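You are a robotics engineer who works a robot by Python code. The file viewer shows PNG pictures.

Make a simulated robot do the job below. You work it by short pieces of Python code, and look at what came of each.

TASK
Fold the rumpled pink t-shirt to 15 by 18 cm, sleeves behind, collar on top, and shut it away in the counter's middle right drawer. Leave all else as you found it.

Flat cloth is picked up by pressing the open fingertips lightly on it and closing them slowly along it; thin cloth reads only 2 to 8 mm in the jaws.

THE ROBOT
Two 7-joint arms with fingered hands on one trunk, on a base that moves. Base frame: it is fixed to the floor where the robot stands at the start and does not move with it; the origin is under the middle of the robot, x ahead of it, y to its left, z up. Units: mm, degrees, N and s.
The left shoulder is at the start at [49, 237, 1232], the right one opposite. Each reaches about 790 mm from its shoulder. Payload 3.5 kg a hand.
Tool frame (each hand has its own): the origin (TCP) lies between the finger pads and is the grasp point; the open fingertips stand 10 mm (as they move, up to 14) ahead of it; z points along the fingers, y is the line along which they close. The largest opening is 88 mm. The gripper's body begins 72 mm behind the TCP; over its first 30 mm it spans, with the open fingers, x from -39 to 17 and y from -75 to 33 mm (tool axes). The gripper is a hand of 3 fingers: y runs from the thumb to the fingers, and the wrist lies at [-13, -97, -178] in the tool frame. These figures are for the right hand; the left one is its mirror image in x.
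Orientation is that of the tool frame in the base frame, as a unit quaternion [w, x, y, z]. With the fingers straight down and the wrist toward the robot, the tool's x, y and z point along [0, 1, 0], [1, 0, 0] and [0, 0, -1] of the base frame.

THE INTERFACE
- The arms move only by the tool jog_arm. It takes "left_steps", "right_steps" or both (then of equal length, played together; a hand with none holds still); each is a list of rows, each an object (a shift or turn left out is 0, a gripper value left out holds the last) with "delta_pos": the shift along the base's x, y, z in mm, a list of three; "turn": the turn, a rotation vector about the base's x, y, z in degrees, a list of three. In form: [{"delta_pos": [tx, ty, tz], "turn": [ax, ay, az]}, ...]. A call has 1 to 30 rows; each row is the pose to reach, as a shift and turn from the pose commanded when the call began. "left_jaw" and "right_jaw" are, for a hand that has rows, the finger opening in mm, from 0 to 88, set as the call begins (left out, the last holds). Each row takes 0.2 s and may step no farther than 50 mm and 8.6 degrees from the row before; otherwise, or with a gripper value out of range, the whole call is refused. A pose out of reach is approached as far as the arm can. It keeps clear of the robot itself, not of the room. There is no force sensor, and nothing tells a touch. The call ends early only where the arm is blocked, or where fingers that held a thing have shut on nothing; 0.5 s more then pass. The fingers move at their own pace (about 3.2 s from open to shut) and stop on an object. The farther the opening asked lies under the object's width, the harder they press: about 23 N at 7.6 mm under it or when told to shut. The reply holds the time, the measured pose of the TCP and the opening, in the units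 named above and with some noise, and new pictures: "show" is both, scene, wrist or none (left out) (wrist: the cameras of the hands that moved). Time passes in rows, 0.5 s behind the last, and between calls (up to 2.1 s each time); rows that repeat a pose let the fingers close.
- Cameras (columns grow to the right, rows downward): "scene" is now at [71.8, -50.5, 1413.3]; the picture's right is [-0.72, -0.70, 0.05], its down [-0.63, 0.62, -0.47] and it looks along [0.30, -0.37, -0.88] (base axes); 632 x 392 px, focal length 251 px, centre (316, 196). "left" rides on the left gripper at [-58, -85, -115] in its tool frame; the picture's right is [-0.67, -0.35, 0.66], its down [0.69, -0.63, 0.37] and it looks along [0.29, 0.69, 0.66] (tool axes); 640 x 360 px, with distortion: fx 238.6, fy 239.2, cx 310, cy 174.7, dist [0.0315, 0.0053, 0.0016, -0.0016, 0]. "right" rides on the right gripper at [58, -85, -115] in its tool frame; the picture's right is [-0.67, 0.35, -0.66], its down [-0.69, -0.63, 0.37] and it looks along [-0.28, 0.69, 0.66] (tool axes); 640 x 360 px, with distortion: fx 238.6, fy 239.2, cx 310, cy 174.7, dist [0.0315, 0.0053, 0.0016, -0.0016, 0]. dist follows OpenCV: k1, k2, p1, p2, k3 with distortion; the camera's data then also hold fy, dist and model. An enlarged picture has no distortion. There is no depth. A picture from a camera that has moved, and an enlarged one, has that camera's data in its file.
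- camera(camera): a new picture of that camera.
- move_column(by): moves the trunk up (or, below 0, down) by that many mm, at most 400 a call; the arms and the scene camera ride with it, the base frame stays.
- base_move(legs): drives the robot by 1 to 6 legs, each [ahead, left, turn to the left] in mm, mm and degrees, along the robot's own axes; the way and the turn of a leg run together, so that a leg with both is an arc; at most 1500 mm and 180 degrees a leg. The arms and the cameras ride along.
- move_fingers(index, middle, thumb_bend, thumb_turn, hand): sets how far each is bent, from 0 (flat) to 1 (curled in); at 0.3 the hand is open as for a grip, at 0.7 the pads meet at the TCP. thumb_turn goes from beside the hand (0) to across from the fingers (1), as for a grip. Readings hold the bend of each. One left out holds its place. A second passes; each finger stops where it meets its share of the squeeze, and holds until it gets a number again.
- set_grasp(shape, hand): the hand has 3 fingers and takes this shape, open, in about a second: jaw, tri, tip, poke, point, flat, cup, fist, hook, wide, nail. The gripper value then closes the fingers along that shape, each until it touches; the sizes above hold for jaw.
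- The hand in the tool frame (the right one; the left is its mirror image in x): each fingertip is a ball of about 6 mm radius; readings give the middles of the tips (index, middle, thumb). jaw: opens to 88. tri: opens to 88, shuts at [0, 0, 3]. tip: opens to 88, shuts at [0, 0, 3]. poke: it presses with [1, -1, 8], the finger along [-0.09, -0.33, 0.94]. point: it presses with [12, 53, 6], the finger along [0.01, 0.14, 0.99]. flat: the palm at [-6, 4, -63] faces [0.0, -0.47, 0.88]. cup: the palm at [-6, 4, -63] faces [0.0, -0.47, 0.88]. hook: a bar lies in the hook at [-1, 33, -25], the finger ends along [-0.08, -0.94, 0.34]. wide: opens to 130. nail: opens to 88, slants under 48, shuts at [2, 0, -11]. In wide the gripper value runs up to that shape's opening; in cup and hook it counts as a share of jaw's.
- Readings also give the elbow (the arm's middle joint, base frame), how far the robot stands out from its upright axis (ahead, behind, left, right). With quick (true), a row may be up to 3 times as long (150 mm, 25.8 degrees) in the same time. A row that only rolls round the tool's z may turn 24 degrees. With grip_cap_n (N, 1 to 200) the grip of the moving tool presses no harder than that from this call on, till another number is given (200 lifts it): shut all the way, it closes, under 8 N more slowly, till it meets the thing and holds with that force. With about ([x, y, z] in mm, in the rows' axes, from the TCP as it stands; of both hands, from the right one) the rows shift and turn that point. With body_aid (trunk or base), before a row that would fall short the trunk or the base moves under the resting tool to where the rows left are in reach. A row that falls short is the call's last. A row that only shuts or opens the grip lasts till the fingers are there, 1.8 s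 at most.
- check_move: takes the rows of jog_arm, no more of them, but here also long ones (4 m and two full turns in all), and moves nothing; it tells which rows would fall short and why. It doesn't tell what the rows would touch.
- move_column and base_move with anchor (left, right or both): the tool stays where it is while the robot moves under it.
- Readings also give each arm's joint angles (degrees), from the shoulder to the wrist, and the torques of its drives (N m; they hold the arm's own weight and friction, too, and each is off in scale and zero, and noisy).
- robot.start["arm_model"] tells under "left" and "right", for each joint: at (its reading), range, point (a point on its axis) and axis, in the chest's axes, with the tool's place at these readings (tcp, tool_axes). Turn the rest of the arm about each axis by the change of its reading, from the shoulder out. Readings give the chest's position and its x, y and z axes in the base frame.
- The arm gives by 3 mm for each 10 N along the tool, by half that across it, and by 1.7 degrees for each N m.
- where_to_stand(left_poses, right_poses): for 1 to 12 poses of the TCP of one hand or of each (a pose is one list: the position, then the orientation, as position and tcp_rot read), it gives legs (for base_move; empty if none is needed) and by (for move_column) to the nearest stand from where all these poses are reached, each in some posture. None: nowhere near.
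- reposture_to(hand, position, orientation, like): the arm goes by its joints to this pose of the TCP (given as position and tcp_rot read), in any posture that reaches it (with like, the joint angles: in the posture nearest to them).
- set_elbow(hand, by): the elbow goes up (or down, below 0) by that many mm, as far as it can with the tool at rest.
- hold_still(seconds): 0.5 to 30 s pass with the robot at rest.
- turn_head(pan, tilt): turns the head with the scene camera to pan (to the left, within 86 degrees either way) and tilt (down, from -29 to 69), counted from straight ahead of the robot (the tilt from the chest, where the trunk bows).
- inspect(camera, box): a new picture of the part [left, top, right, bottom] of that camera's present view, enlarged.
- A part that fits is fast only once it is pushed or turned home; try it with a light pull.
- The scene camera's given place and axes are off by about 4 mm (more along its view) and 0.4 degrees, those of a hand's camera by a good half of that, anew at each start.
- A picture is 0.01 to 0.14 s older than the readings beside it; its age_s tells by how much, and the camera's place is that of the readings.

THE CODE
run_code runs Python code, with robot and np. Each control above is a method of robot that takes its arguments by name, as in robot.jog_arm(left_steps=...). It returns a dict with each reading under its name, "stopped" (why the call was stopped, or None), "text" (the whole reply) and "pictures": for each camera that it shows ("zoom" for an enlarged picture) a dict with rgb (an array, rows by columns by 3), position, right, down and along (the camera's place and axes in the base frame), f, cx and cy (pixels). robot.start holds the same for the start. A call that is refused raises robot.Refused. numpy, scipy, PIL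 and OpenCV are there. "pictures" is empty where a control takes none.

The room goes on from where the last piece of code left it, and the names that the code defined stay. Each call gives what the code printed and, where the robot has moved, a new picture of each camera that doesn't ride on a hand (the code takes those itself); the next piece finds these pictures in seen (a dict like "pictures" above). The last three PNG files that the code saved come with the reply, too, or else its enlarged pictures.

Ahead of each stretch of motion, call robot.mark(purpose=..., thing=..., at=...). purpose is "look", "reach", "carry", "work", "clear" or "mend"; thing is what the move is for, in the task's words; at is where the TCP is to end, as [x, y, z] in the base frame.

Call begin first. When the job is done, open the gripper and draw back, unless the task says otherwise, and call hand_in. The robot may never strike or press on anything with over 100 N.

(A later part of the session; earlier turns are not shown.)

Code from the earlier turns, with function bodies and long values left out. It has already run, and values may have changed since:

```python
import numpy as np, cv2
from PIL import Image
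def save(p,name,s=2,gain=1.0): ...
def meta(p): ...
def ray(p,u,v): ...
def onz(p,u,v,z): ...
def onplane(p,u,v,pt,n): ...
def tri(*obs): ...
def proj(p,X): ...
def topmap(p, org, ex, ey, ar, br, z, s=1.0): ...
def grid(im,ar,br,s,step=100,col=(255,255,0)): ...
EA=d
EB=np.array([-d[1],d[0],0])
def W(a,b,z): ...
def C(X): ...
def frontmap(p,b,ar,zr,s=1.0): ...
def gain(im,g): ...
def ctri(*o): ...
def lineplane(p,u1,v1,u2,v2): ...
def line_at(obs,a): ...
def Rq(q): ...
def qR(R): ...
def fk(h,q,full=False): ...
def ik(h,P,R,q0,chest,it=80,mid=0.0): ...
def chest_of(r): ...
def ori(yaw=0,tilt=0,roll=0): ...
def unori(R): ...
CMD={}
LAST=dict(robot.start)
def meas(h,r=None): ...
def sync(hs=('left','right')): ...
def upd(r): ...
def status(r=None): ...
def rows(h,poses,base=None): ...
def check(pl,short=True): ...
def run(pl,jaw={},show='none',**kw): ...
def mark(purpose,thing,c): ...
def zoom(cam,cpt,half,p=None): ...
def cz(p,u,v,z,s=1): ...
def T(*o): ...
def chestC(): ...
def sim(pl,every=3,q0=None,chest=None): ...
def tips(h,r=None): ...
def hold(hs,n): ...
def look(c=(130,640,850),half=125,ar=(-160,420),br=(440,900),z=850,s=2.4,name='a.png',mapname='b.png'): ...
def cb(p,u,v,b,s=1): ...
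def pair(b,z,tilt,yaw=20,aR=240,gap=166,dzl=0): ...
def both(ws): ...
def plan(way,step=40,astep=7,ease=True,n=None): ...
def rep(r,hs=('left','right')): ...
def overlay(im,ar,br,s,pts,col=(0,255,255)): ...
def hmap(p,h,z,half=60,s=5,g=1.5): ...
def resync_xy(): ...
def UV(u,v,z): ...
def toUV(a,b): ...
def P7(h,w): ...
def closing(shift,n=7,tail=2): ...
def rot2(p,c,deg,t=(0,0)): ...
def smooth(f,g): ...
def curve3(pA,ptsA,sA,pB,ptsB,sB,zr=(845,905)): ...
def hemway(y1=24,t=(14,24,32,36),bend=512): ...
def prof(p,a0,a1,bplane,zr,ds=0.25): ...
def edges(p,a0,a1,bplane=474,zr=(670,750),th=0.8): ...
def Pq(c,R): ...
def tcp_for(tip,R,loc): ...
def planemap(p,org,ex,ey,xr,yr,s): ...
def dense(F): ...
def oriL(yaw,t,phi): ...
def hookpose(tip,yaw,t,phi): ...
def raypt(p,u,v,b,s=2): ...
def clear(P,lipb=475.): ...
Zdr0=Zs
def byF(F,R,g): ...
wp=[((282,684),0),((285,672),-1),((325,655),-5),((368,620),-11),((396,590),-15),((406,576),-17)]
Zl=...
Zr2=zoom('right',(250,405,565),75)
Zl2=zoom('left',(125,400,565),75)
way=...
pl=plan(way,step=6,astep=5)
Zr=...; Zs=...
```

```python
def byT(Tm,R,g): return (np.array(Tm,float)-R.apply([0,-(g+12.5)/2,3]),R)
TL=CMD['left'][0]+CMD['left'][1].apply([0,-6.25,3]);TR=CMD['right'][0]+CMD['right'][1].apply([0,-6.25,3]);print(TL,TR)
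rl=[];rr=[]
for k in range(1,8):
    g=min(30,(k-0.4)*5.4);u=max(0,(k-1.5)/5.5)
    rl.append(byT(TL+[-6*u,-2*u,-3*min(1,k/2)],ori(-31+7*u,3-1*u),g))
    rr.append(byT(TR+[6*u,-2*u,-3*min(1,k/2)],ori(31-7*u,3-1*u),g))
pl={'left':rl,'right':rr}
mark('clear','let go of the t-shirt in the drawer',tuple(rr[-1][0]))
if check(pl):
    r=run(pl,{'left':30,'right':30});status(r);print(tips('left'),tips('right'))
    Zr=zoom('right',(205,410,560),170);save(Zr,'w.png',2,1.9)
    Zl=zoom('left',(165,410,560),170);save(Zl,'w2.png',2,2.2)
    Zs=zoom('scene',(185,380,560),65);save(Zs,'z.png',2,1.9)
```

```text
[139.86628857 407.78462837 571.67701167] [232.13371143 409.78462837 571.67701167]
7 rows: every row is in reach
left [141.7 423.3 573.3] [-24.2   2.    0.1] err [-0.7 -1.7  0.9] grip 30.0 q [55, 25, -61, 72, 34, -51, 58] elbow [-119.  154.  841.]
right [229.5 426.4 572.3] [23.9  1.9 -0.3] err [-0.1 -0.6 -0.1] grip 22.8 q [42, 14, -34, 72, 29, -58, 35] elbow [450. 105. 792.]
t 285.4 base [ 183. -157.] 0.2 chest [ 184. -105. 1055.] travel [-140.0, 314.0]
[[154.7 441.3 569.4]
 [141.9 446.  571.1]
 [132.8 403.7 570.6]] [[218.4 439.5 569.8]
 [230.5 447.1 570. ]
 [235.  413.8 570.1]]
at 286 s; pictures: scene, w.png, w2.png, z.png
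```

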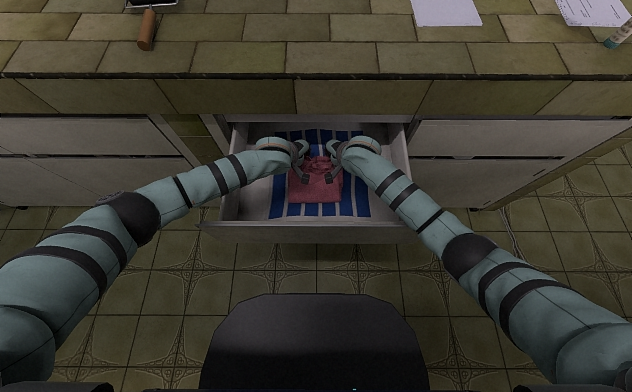

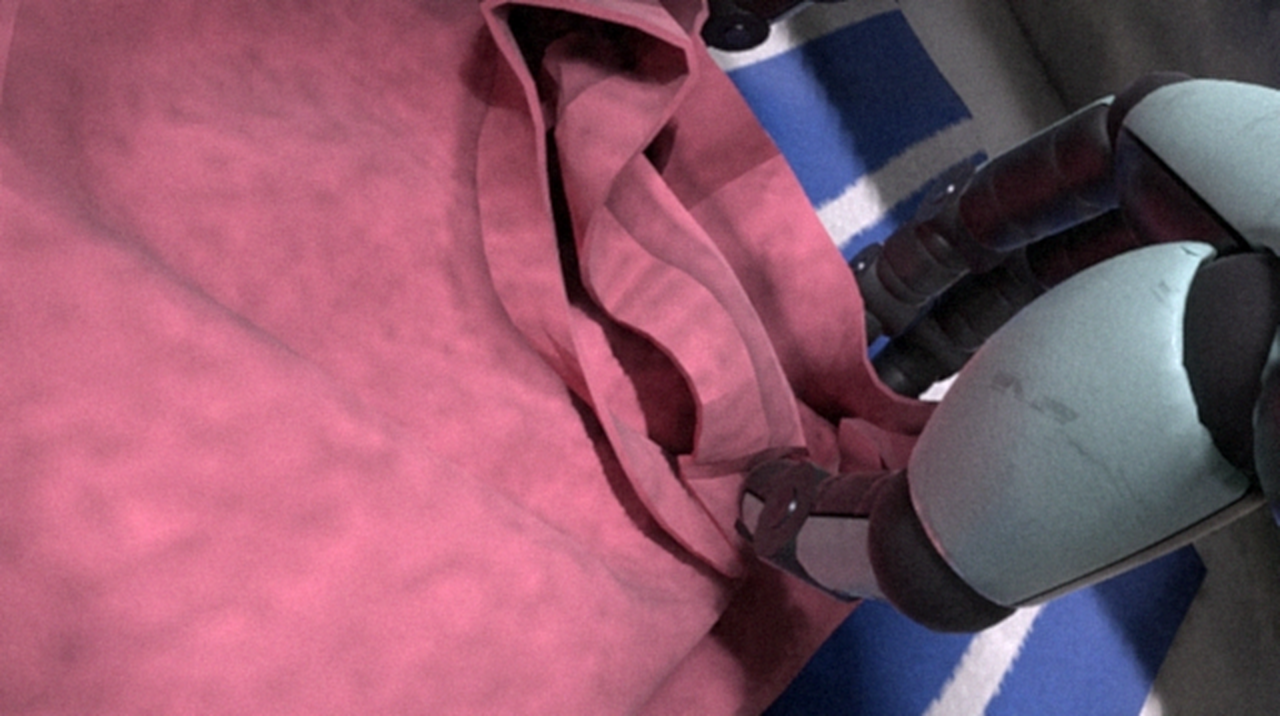

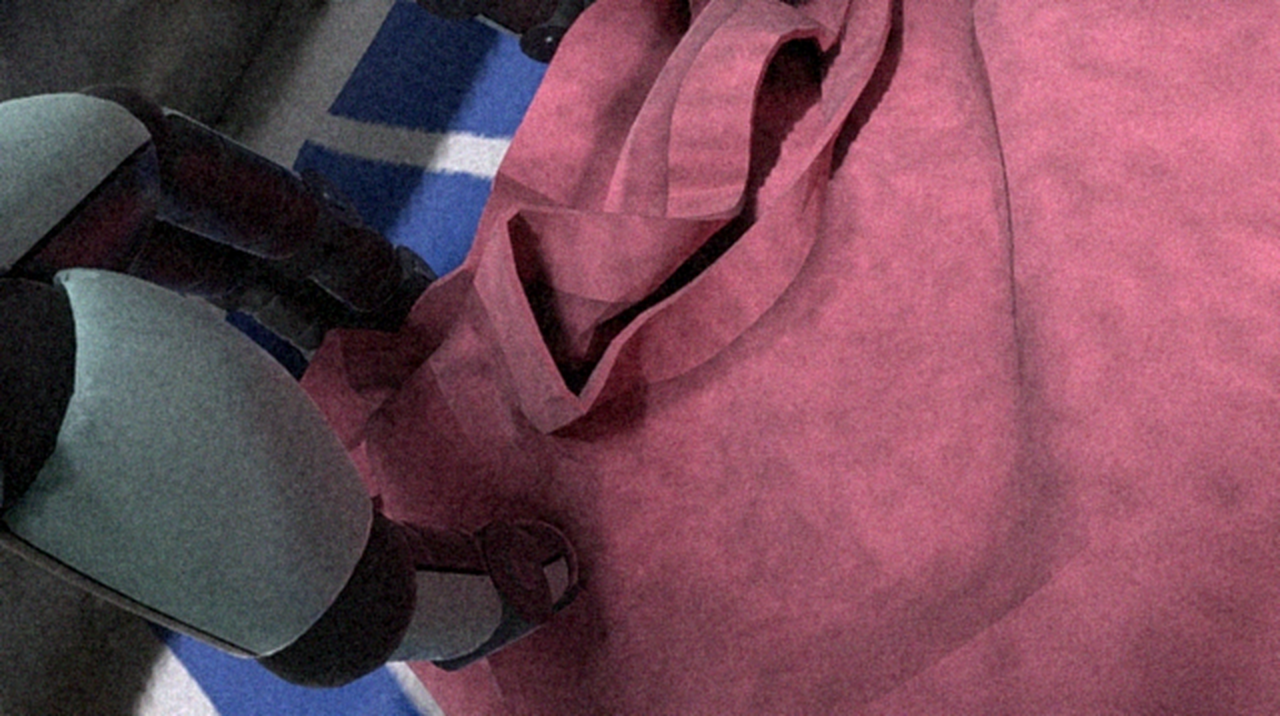

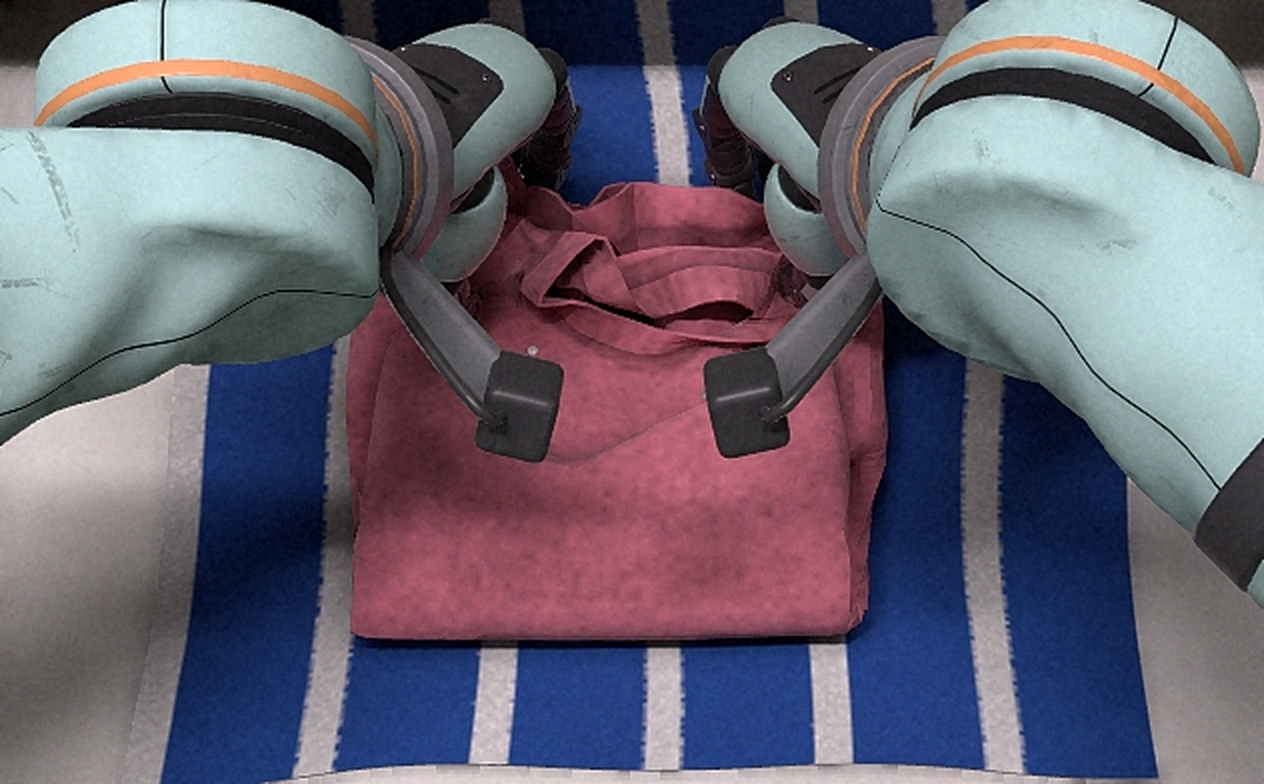

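```python
pL,RL=CMD['left'];pR,RR=CMD['right']
way={'left':[(pL+[0,5,14],ori(-24,0)),(pL+[-6,4,38],ori(-24,0)),(pL+[-30,-6,58],ori(-26,2))],
     'right':[(pR+[1,4,14],ori(24,0)),(pR+[8,3,38],ori(24,0)),(pR+[32,-7,58],ori(26,2))]}
pl=plan(way,step=[8,12,16])
mark('clear','hands off the t-shirt',tuple(way['right'][-1][0]))
if check(pl):
    r=run(pl);status(r);print(tips('left'),tips('right'))
    Zr=zoom('right',(205,410,560),150);save(Zr,'w.png',2,1.9)
    Zl=zoom('left',(165,410,560),150)
    Zs=zoom('scene',(185,380,560),65);save(Zs,'z.png',2,1.9)
    Image.fromarray(grid(gain(topmap(Zs,[0,0,0],EA,EB,(50,330),(260,520),560,3.4),1.9),(50,330),(260,520),3.4,20)).save('m.png')
```

```text
7 rows: every row is in reach
left [111.2 417.1 631. ] [-26.4   1.9  -0.1] err [-1.3 -2.   0.6] grip 30.0 q [56, 36, -60, 87, 44, -58, 57] elbow [-169.  156.  867.]
right [262.  419.8 630.8] [26.3  1.7 -0.1] err [ 0.4 -0.3  0.4] grip 28.1 q [40, 20, -30, 87, 40, -70, 34] elbow [488.  98. 796.]
t 287.4 base [ 183. -157.] 0.2 chest [ 184. -105. 1056.] travel [-140.0, 314.0]
[[124.9 434.5 627.1]
 [112.3 439.8 628.8]
 [101.5 397.8 628.4]] [[248.9 436.5 627.9]
 [260.8 442.3 628.3]
 [271.7 401.2 627.8]]
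at 287 s; pictures: scene, w.png, z.png, m.png
```

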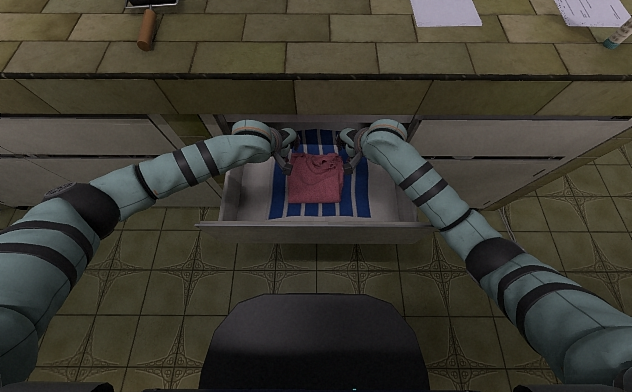

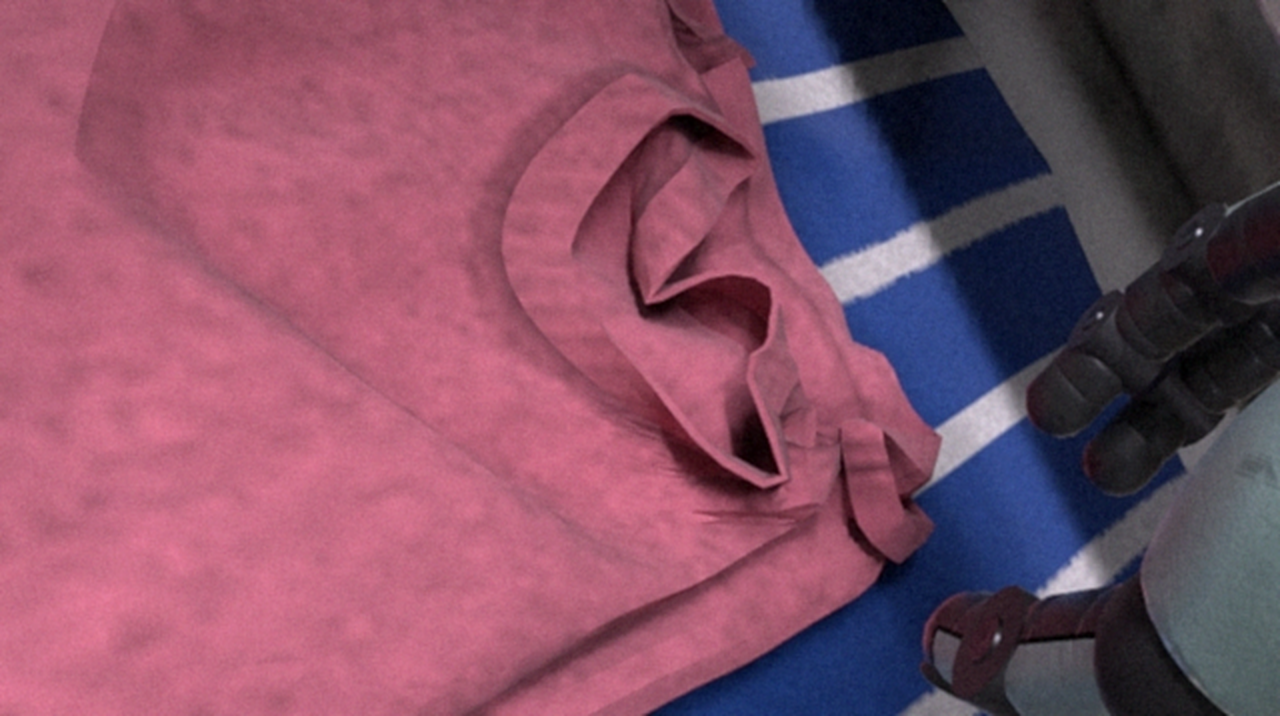

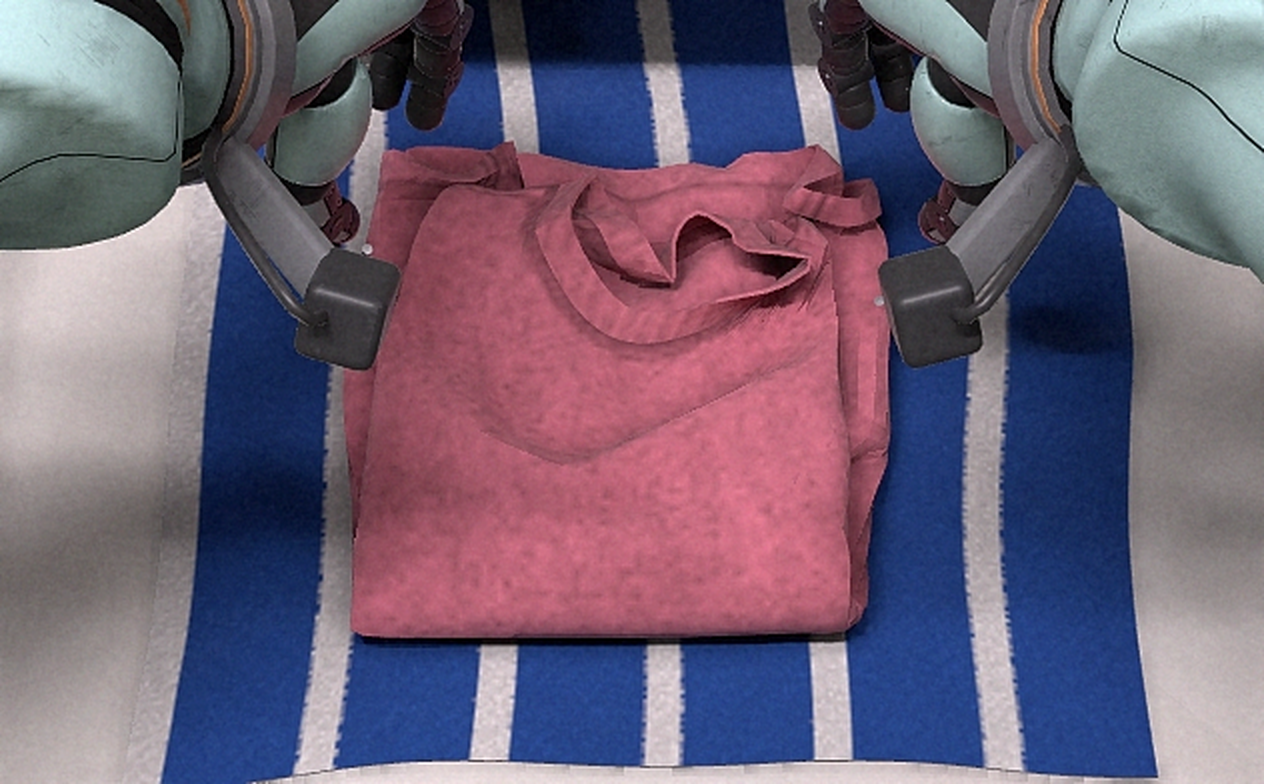

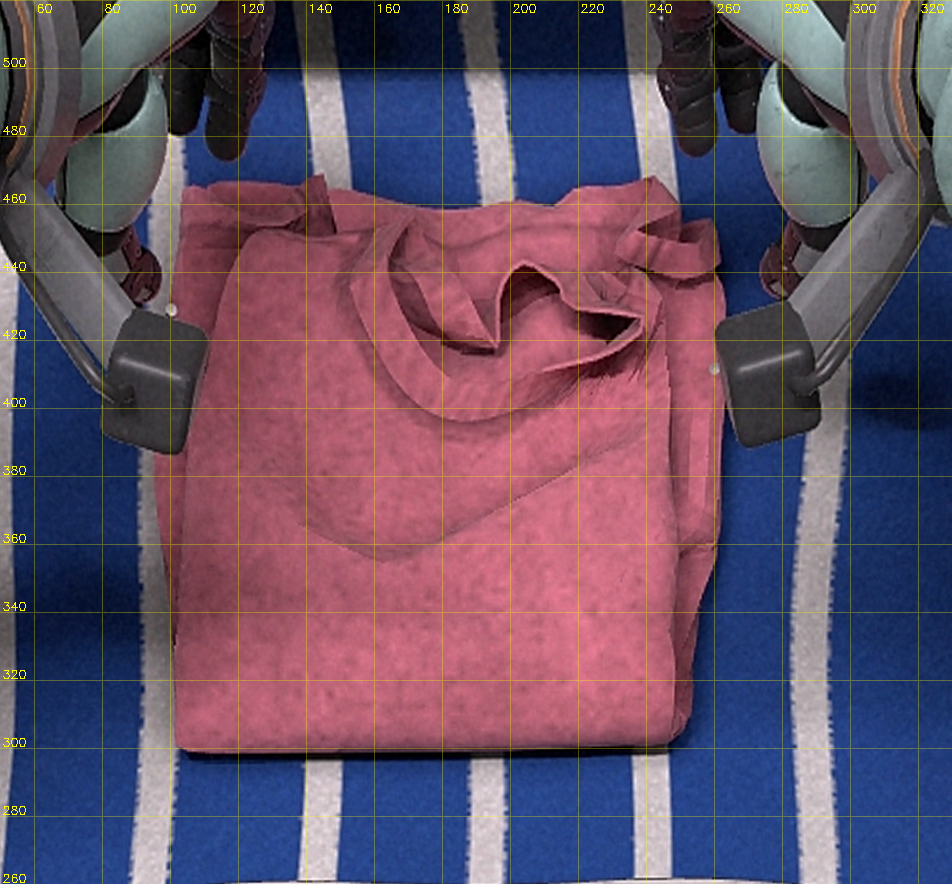

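```python
ZrW=zoom('right',(190,440,548),230);ZlW=zoom('left',(180,440,548),230)
save(ZrW,'w.png',2,1.9);save(ZlW,'w2.png',2,2.2)
def ncc(A,B):
    A=A.astype(float).mean(2);B=B.astype(float).mean(2);A=A-A.mean();B=B-B.mean();return (A*B).sum()/np.sqrt((A*A).sum()*(B*B).sum()+1e-9)
def sweep(p1,p2,ar,br,zs):
    sc=[ncc(topmap(p1,[0,0,0],EA,EB,ar,br,z,2),topmap(p2,[0,0,0],EA,EB,ar,br,z,2)) for z in zs]
    k=int(np.argmax(sc));return float(zs[k]),round(sc[k],2)
zs=np.arange(530,560,0.5)
for ar,br in (((160,215),(476,495)),((130,175),(478,495)),((175,215),(474,495))):
    print(ar,'L-R',sweep(ZlW,ZrW,ar,br,zs),'S-R',sweep(Zs,ZrW,ar,br,zs),'S-L',sweep(Zs,ZlW,ar,br,zs))
print('right side S-L',sweep(Zs,ZlW,(272,310),(330,385),zs),'left side S-R',sweep(Zs,ZrW,(45,90),(330,385),zs))
save(Zl,'w3.png',2,2.2)
```

```text
(160, 215) L-R (543.0, np.float64(0.99)) S-R (541.5, np.float64(0.97)) S-L (545.0, np.float64(0.98))
(130, 175) L-R (543.5, np.float64(0.87)) S-R (544.5, np.float64(0.96)) S-L (544.0, np.float64(0.84))
(175, 215) L-R (543.0, np.float64(0.99)) S-R (542.0, np.float64(0.95)) S-L (545.0, np.float64(0.98))
right side S-L (547.5, np.float64(0.81)) left side S-R (530.0, np.float64(-0.06))
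at 287 s; pictures: w.png, w2.png, w3.png
```

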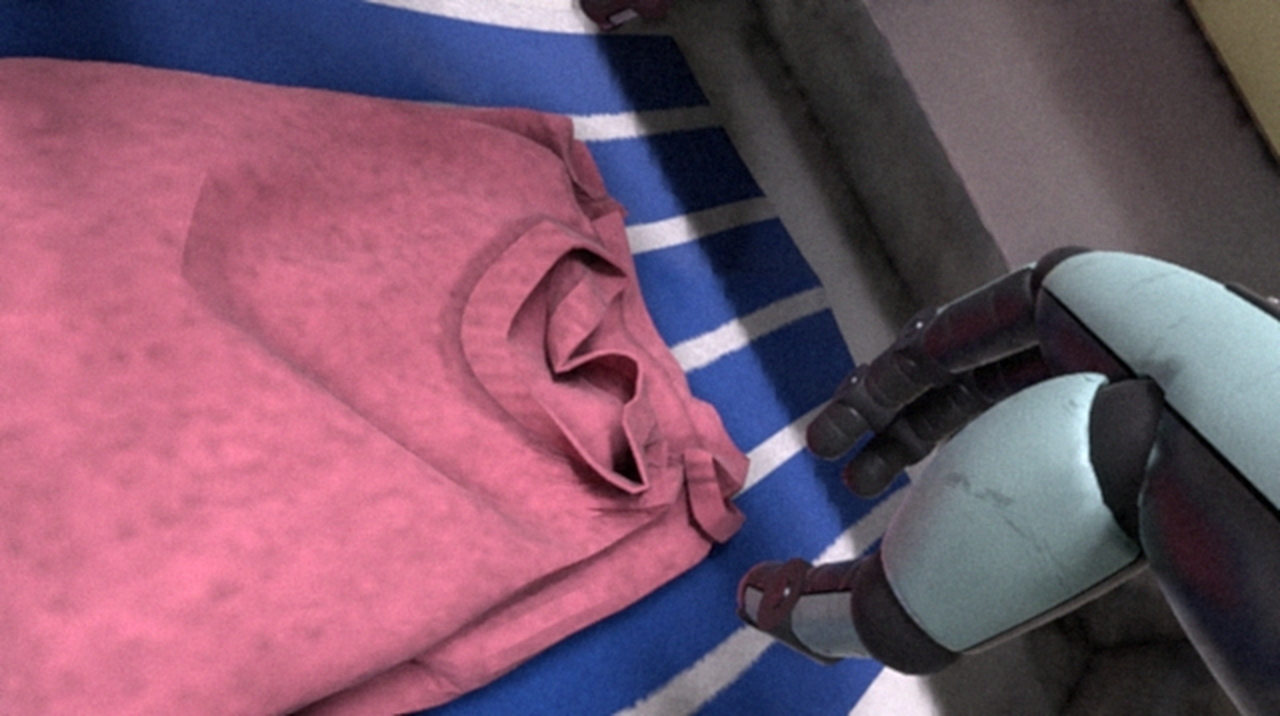

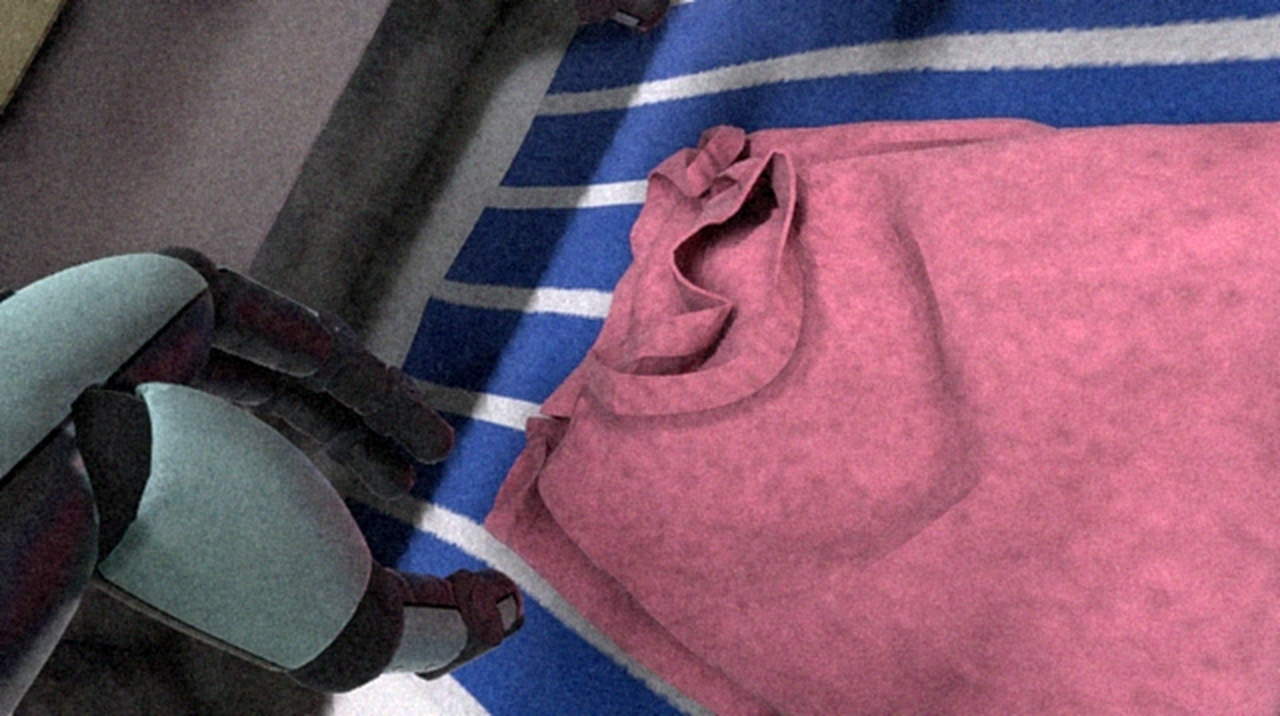

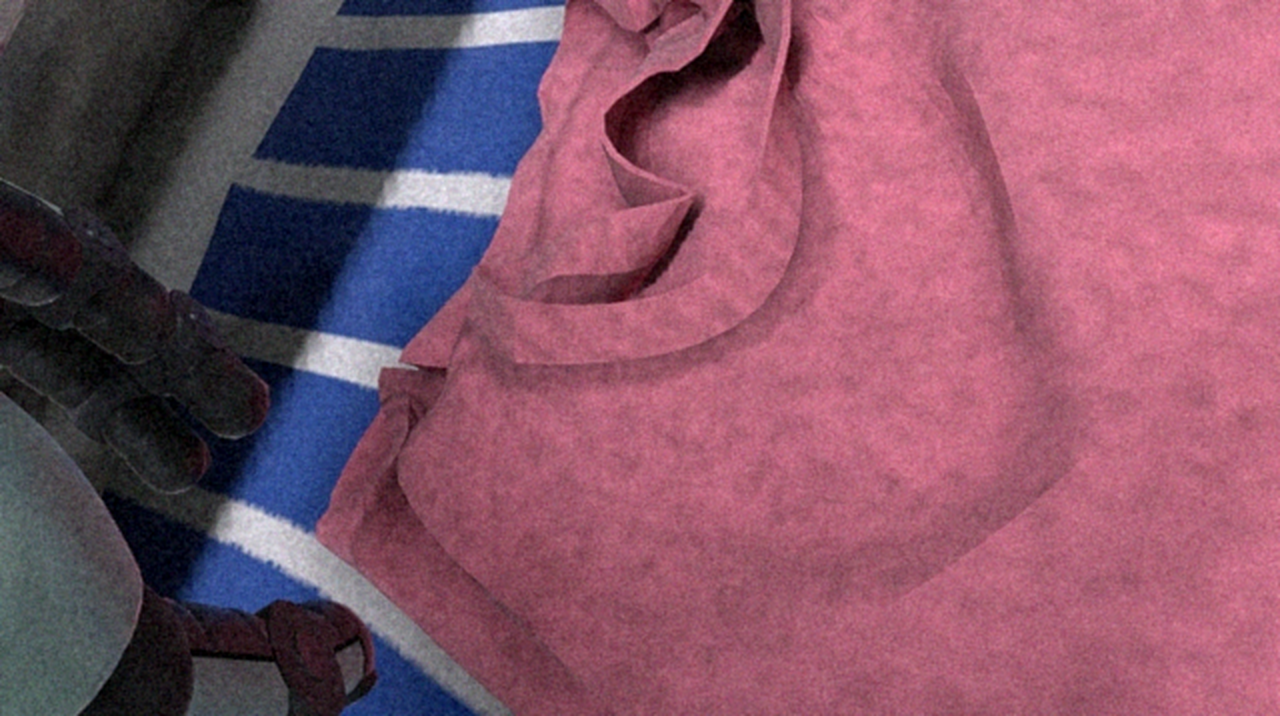

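```python
pts={'neckRtip':[(Zs,810,259,2),(ZrW,645,490,2),(ZlW,778,152,2)],'neckLtip':[(Zs,593,177,2),(ZrW,627,272,2),(ZlW,594,352,2)],
'zig':[(Zs,673,281,2),(ZrW,560,374,2),(ZlW,733,303,2)],'hemL':[(Zs,385,151,2),(ZrW,570,119,2),(ZlW,486,523,2)],
'flapL':[(Zs,514,143,2),(ZrW,626,212,2),(ZlW,528,420,2)],'hemRa':[(Zs,820,146,2),(ZrW,749,460,2),(ZlW,650,176,2)],
'hemRb':[(Zs,881,215,2),(ZrW,722,543,2),(ZlW,745,130,2)],'shR':[(Zs,828,238,2),(ZrW,668,505,2)],'kink':[(Zs,885,452,2),(ZrW,445,700,2),(ZlW,1040,122,2)]}
for k,v in pts.items(): print(k,T(*v))
def hp(im):
    g=im.astype(np.float32).mean(2);return cv2.GaussianBlur(g,(0,0),1.5)-cv2.GaussianBlur(g,(0,0),8)
def height(p1,p2,ar,br,zs,s=2,win=41):
    S=[]
    for z in zs:
        A=hp(topmap(p1,[0,0,0],EA,EB,ar,br,z,s));B=hp(topmap(p2,[0,0,0],EA,EB,ar,br,z,s))
        f=lambda x:cv2.blur(x,(win,win))
        S.append(f(A*B)/np.sqrt(f(A*A)*f(B*B)+1e-6))
    S=np.array(S);return zs[S.argmax(0)],S.max(0)
ar,br=(100,260),(320,460)
Hh,Sc=height(ZlW,ZrW,ar,br,np.arange(545,600,1.))
for b in range(450,325,-15):
    print(b,[int(Hh[(br[1]-b)*2,(a-ar[0])*2]) if Sc[(br[1]-b)*2,(a-ar[0])*2]>0.45 else 0 for a in range(110,260,15)])
```

```text
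neckRtip (array([238.5, 415.5, 579.3]), [1.1, 1.3, 0.6])
neckLtip (array([170.9, 451. , 568.7]), [0.6, 1.1, 0.5])
zig (array([197. , 416.3, 564.5]), [1.1, 1.2, 0.6])
hemL (array([103.8, 467.4, 558.2]), [1.2, 0.8, 0.7])
flapL (array([143.9, 469.9, 559.8]), [2.0, 0.9, 1.5])
hemRa (array([243.2, 469.7, 559.7]), [1.6, 1.1, 0.7])
hemRb (array([263. , 444.6, 558. ]), [1.2, 2.0, 1.0])
shR (array([245.3, 436.3, 555.8]), [0.0, 0.0])
kink (array([262.1, 363.2, 555.6]), [1.9, 2.0, 3.0])
450 [599, 599, 599, 599, 599, 599, 599, 599, 599, 599]
435 [599, 567, 569, 0, 599, 599, 578, 579, 570, 599]
420 [597, 568, 568, 569, 569, 545, 560, 562, 573, 0]
405 [569, 563, 565, 566, 564, 556, 561, 570, 0, 0]
390 [566, 563, 562, 565, 563, 562, 565, 568, 572, 579]
375 [0, 0, 0, 0, 567, 577, 576, 575, 573, 579]
360 [0, 575, 575, 570, 578, 579, 578, 576, 575, 0]
345 [0, 0, 577, 574, 580, 581, 0, 0, 0, 572]
330 [597, 0, 0, 0, 0, 0, 0, 577, 546, 0]
at 287 s; pictures: none, as the robot has not moved
```

```python
RRt=oriL(-3,0,14);RLt=oriL(3,0,-14)
way={'right':[((279,408,595),oriL(6,0,10)),((280,402,568),RRt),((279,402,556.8),RRt)],
     'left':[((84,400,595),oriL(-6,0,-10)),((80,394,568),RLt),((81,394,556.8),RLt)]}
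pl=plan(way,step=[18,14,8])
mark('work','tuck in the sides of the folded t-shirt',(255,402,557))
if check(pl):
    r=run(pl,{'left':55,'right':55});status(r);print(tips('left'),tips('right'))
    Zr=zoom('right',(262,405,552),120);save(Zr,'w.png',2,1.9)
    Zl=zoom('left',(98,395,552),120);save(Zl,'w2.png',2,2.2)
    Zs=zoom('scene',(185,380,560),65);save(Zs,'z.png',2,1.9)
```

```text
8 rows: every row is in reach
STOPPED: stopped in row 8 (right hand): the arm was blocked; the commanded pose is now the measured one
time: 290.3
left_position: [322.4, -236.2, 563.1]
left_tcp_rot: [0.061, 0.824, 0.554, -0.104]
left_grip_width: 55.1
left_shape: jaw
left_bend: [0.45, 0.45, 0.46, 1.0]
left_fingertips: [[-4.9, 33.2, 3.7], [8.9, 33.4, 2.8], [-0.3, -33.9, 3.1]]
left_joint angles: [40.5, 30.3, -48.6, 83.4, 27.7, -57.1, 82.2]
left_joint torques: [10.4, 2.3, 2.62, 3.81, -0.17, 0.29, 0.09]
left_elbow: [153.0, 110.0, 810.0]
right_position: [249.4, -423.3, 577.8]
right_tcp_rot: [-0.065, 0.849, 0.514, 0.103]
right_grip_width: 54.3
right_shape: jaw
right_bend: [0.46, 0.45, 0.45, 1.0]
right_fingertips: [[4.7, 32.7, 2.7], 
STOPPED stopped in row 8 (right hand): the arm was blocked; the commanded pose is now the measured one
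left [ 78.6 391.9 563.1] [  2.6  -0.8 -13.8] err [0. 0. 0.] grip 55.1 q [40, 30, -49, 83, 28, -57, 82] elbow [-164.   93.  810.]
right [279.  404.4 577.8] [-2.7 -0.3 14. ] err [0. 0. 0.] grip 54.3 q [30, 12, -21, 83, 23, -64, 56] elbow [458.  46. 765.]
t 290.3 base [ 183. -157.] 0.2 chest [ 184. -106. 1056.] travel [-140.0, 315.0]
[[ 82.7 425.2 560.2]
 [ 69.1 424.8 557.8]
 [ 81.2 358.  560.7]] [[275.4 437.3 576.2]
 [288.3 436.8 572.9]
 [276.4 369.9 575.2]]
at 290 s; pictures: scene, w.png, w2.png, z.png
```

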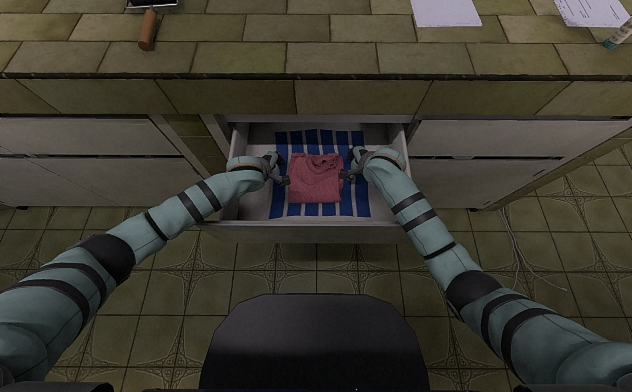

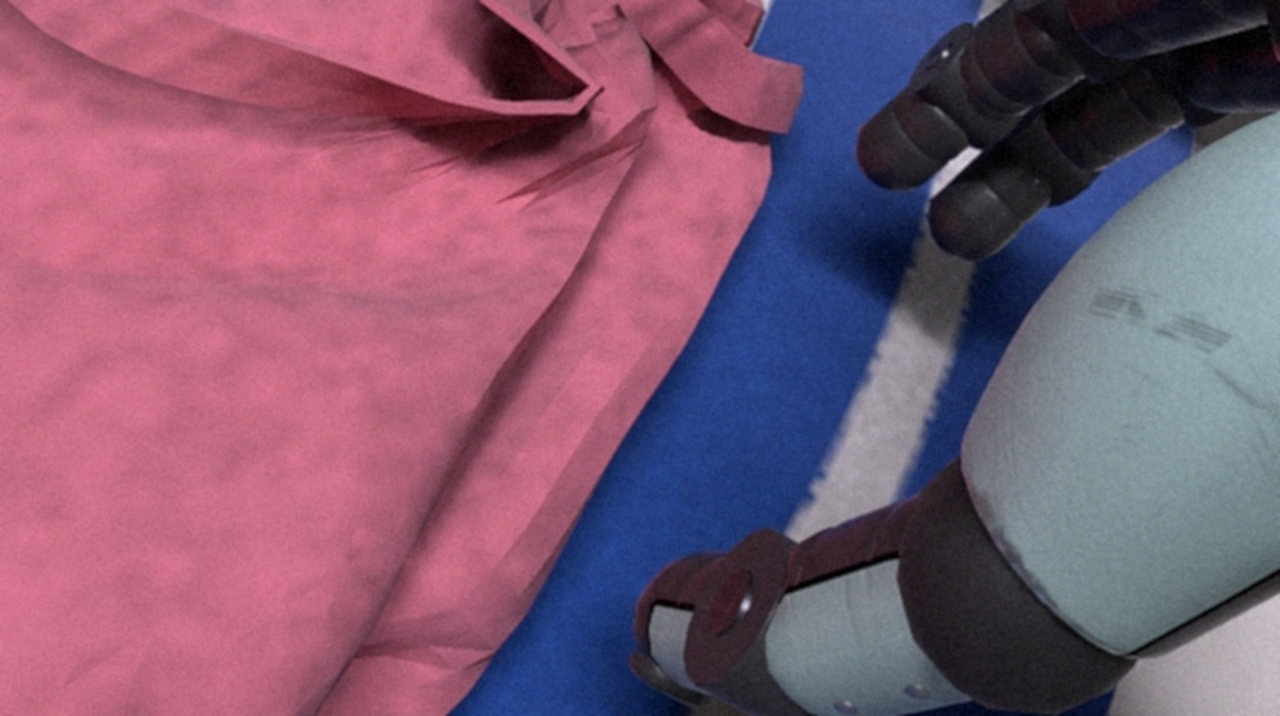

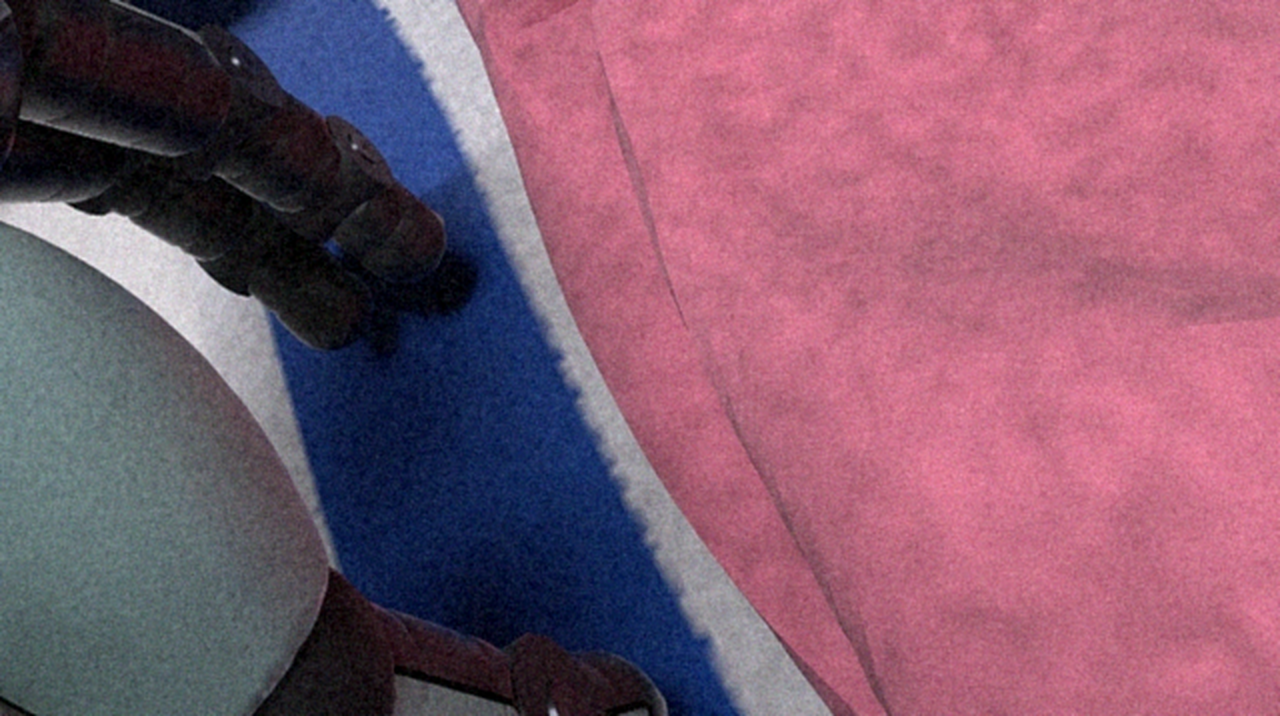

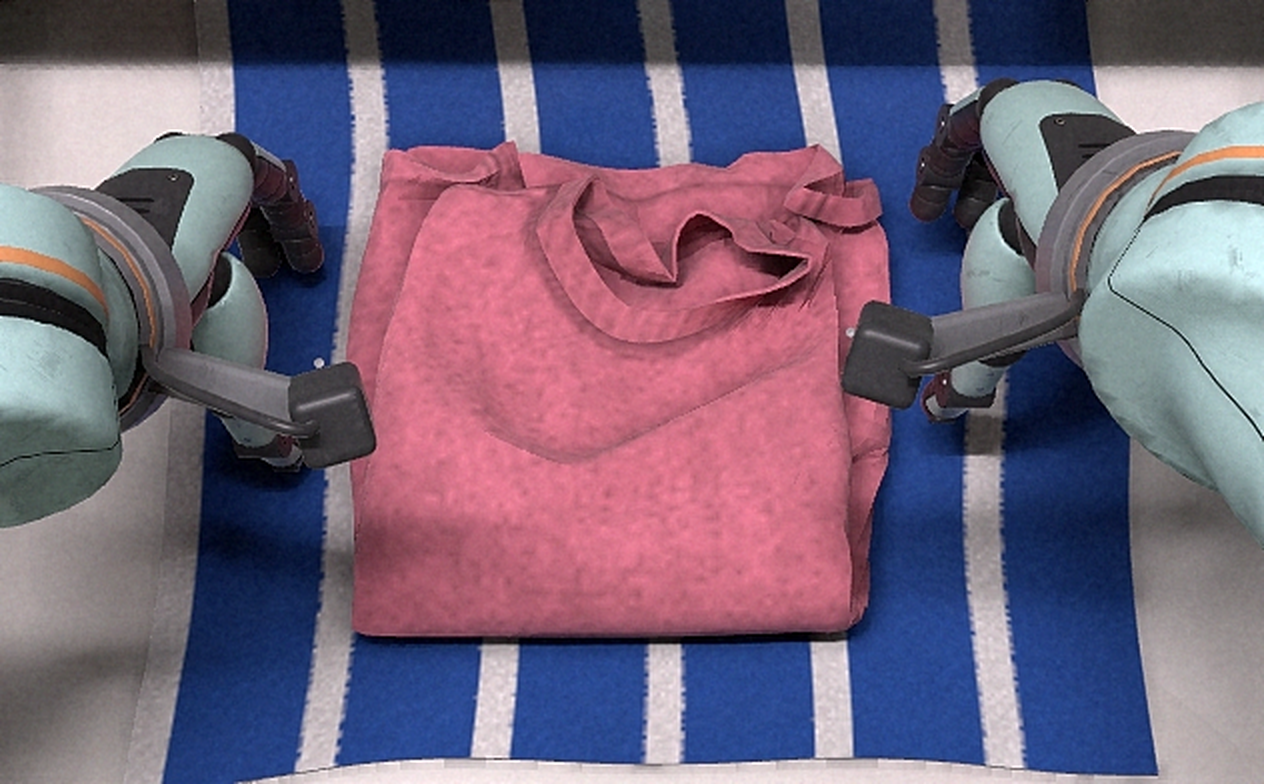

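```python
print(LAST['right_joint torques'])
mark('mend','raise the elbows clear of the drawer front',(279,404,578))
r=upd(robot.set_elbow(hand='right',by=110));status(r)
r=upd(robot.set_elbow(hand='left',by=70));status(r)
sync()
def forearm_clear(h):
    cp,cR=chestC();q=np.array(LAST[h+'_joint angles'],float)
    _,_,pts,_=fk(h,q,True);pts=pts@cR.T+cp
    P=np.linspace(pts[3],pts[5],40);return np.hypot(P[:,1]-195,P[:,2]-704).min().round(0),pts[3].round(0),pts[5].round(0)
print(forearm_clear('right'),forearm_clear('left'))
p=robot.camera(camera='scene')['pictures']['scene'];save(p,'s.png',2,1.5)
```

```text
[9.71, 0.53, 1.95, 4.32, -0.13, 0.28, 0.07]
left [ 79.2 392.  562.5] [  2.6  -0.8 -13.8] err [ 0.6  0.2 -0.6] grip 55.1 q [40, 30, -49, 84, 28, -57, 82] elbow [-164.   93.  809.]
right [279.6 404.5 577.5] [-2.9 -0.1 14. ] err [ 0.6  0.2 -0.3] grip 54.3 q [57, 39, -72, 85, 30, -54, 106] elbow [547. 158. 871.]
t 291.7 base [ 183. -157.] 0.2 chest [ 184. -105. 1055.] travel [-140.0, 315.0]
left [ 79.6 392.8 562.4] [  2.7  -0.8 -13.9] err [ 1.   0.9 -0.7] grip 55.1 q [58, 40, -78, 84, 28, -51, 109] elbow [-183.  157.  875.]
right [279.3 404.7 577.3] [-2.7 -0.3 14. ] err [ 0.3  0.3 -0.5] grip 54.3 q [57, 39, -72, 85, 30, -54, 105] elbow [547. 158. 871.]
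t 292.8 base [ 183. -157.] 0.2 chest [ 185. -105. 1055.] travel [-140.0, 315.0]
(np.float64(106.0), array([546., 161., 870.]), array([329., 306., 749.])) (np.float64(93.0), array([-184.,  159.,  874.]), array([ 28., 294., 734.]))
at 293 s; pictures: scene, s.png
```

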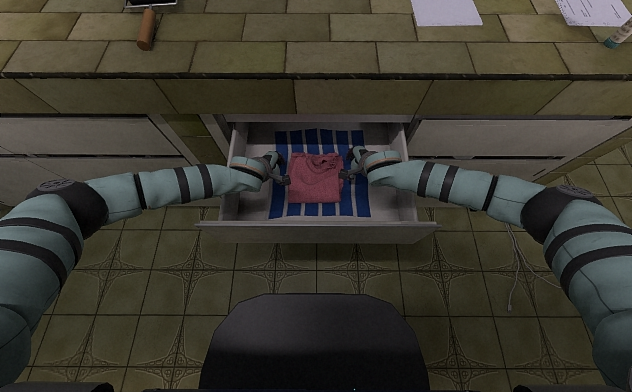

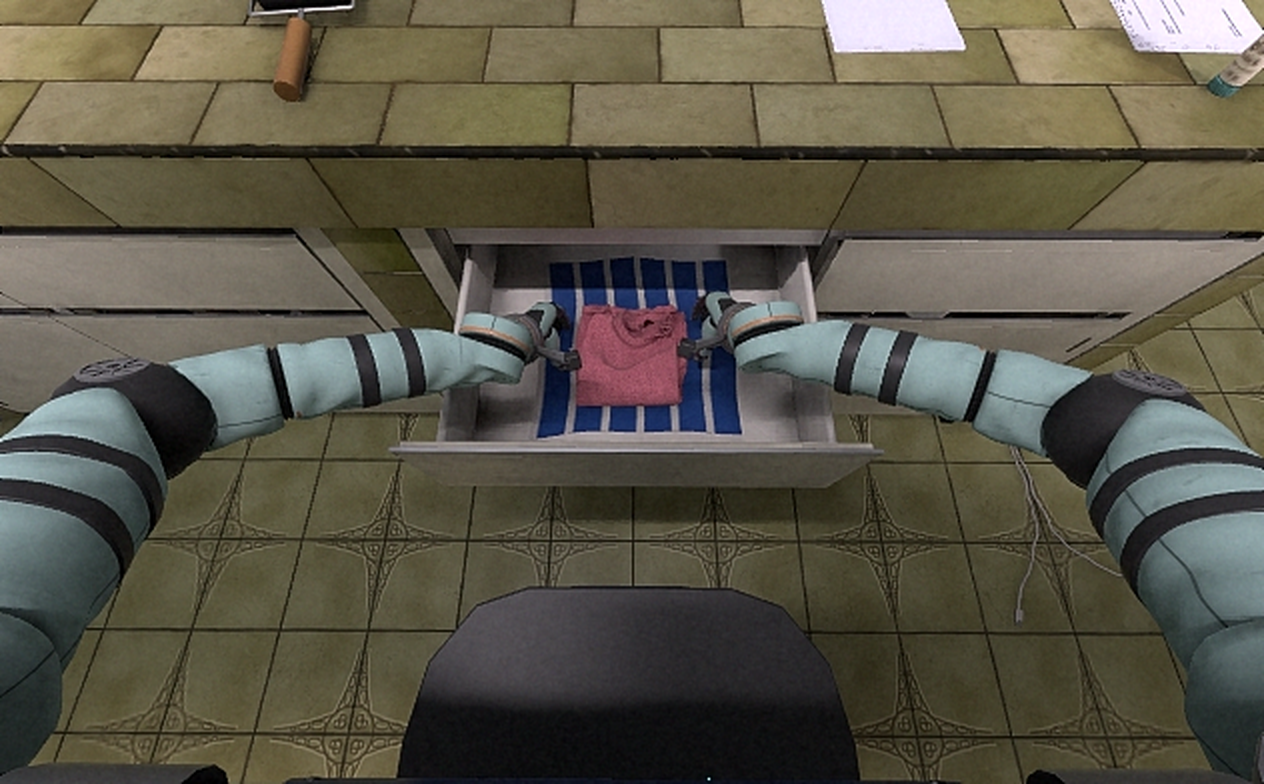

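```python
way={'right':[((277,403,558),RRt),((270,403,556.8),RRt),((254,403,556.8),RRt)],
     'left':[((83,394,557.5),RLt),((87,394,556.5),RLt),((98,394,556.5),RLt)]}
pl=plan(way,step=[9,6,6])
mark('work','tuck in the sides of the folded t-shirt',(254,403,557))
if check(pl):
    r=run(pl);status(r);print(tips('left'),tips('right'));print(forearm_clear('right'),forearm_clear('left'))
    Zr=zoom('right',(248,405,552),120);save(Zr,'w.png',2,1.9)
    Zs=zoom('scene',(185,380,560),65);save(Zs,'z.png',2,1.9)
    Image.fromarray(grid(gain(topmap(Zs,[0,0,0],EA,EB,(50,330),(260,520),554,3.4),1.9),(50,330),(260,520),3.4,20)).save('m.png')
```

```text
8 rows: every row is in reach
left [ 97.1 393.3 556.7] [  2.6  -0.8 -13.8] err [-0.9 -0.7  0.2] grip 55.1 q [59, 36, -78, 81, 28, -52, 110] elbow [-166.  161.  870.]
right [254.  403.2 557. ] [-2.7 -0.9 14. ] err [0.  0.2 0.2] grip 54.3 q [56, 33, -72, 78, 28, -53, 105] elbow [520. 158. 855.]
t 294.6 base [ 183. -157.] 0.2 chest [ 184. -105. 1055.] travel [-140.0, 315.0]
[[101.2 426.7 553.8]
 [ 87.6 426.2 551.4]
 [ 99.7 359.4 554.3]] [[250.3 436.1 555. ]
 [263.2 435.6 551.7]
 [251.4 368.8 554.8]]
(np.float64(92.0), array([518., 161., 855.]), array([304., 306., 730.])) (np.float64(90.0), array([-168.,  164.,  869.]), array([ 46., 296., 729.]))
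at 295 s; pictures: scene, w.png, z.png, m.png
```

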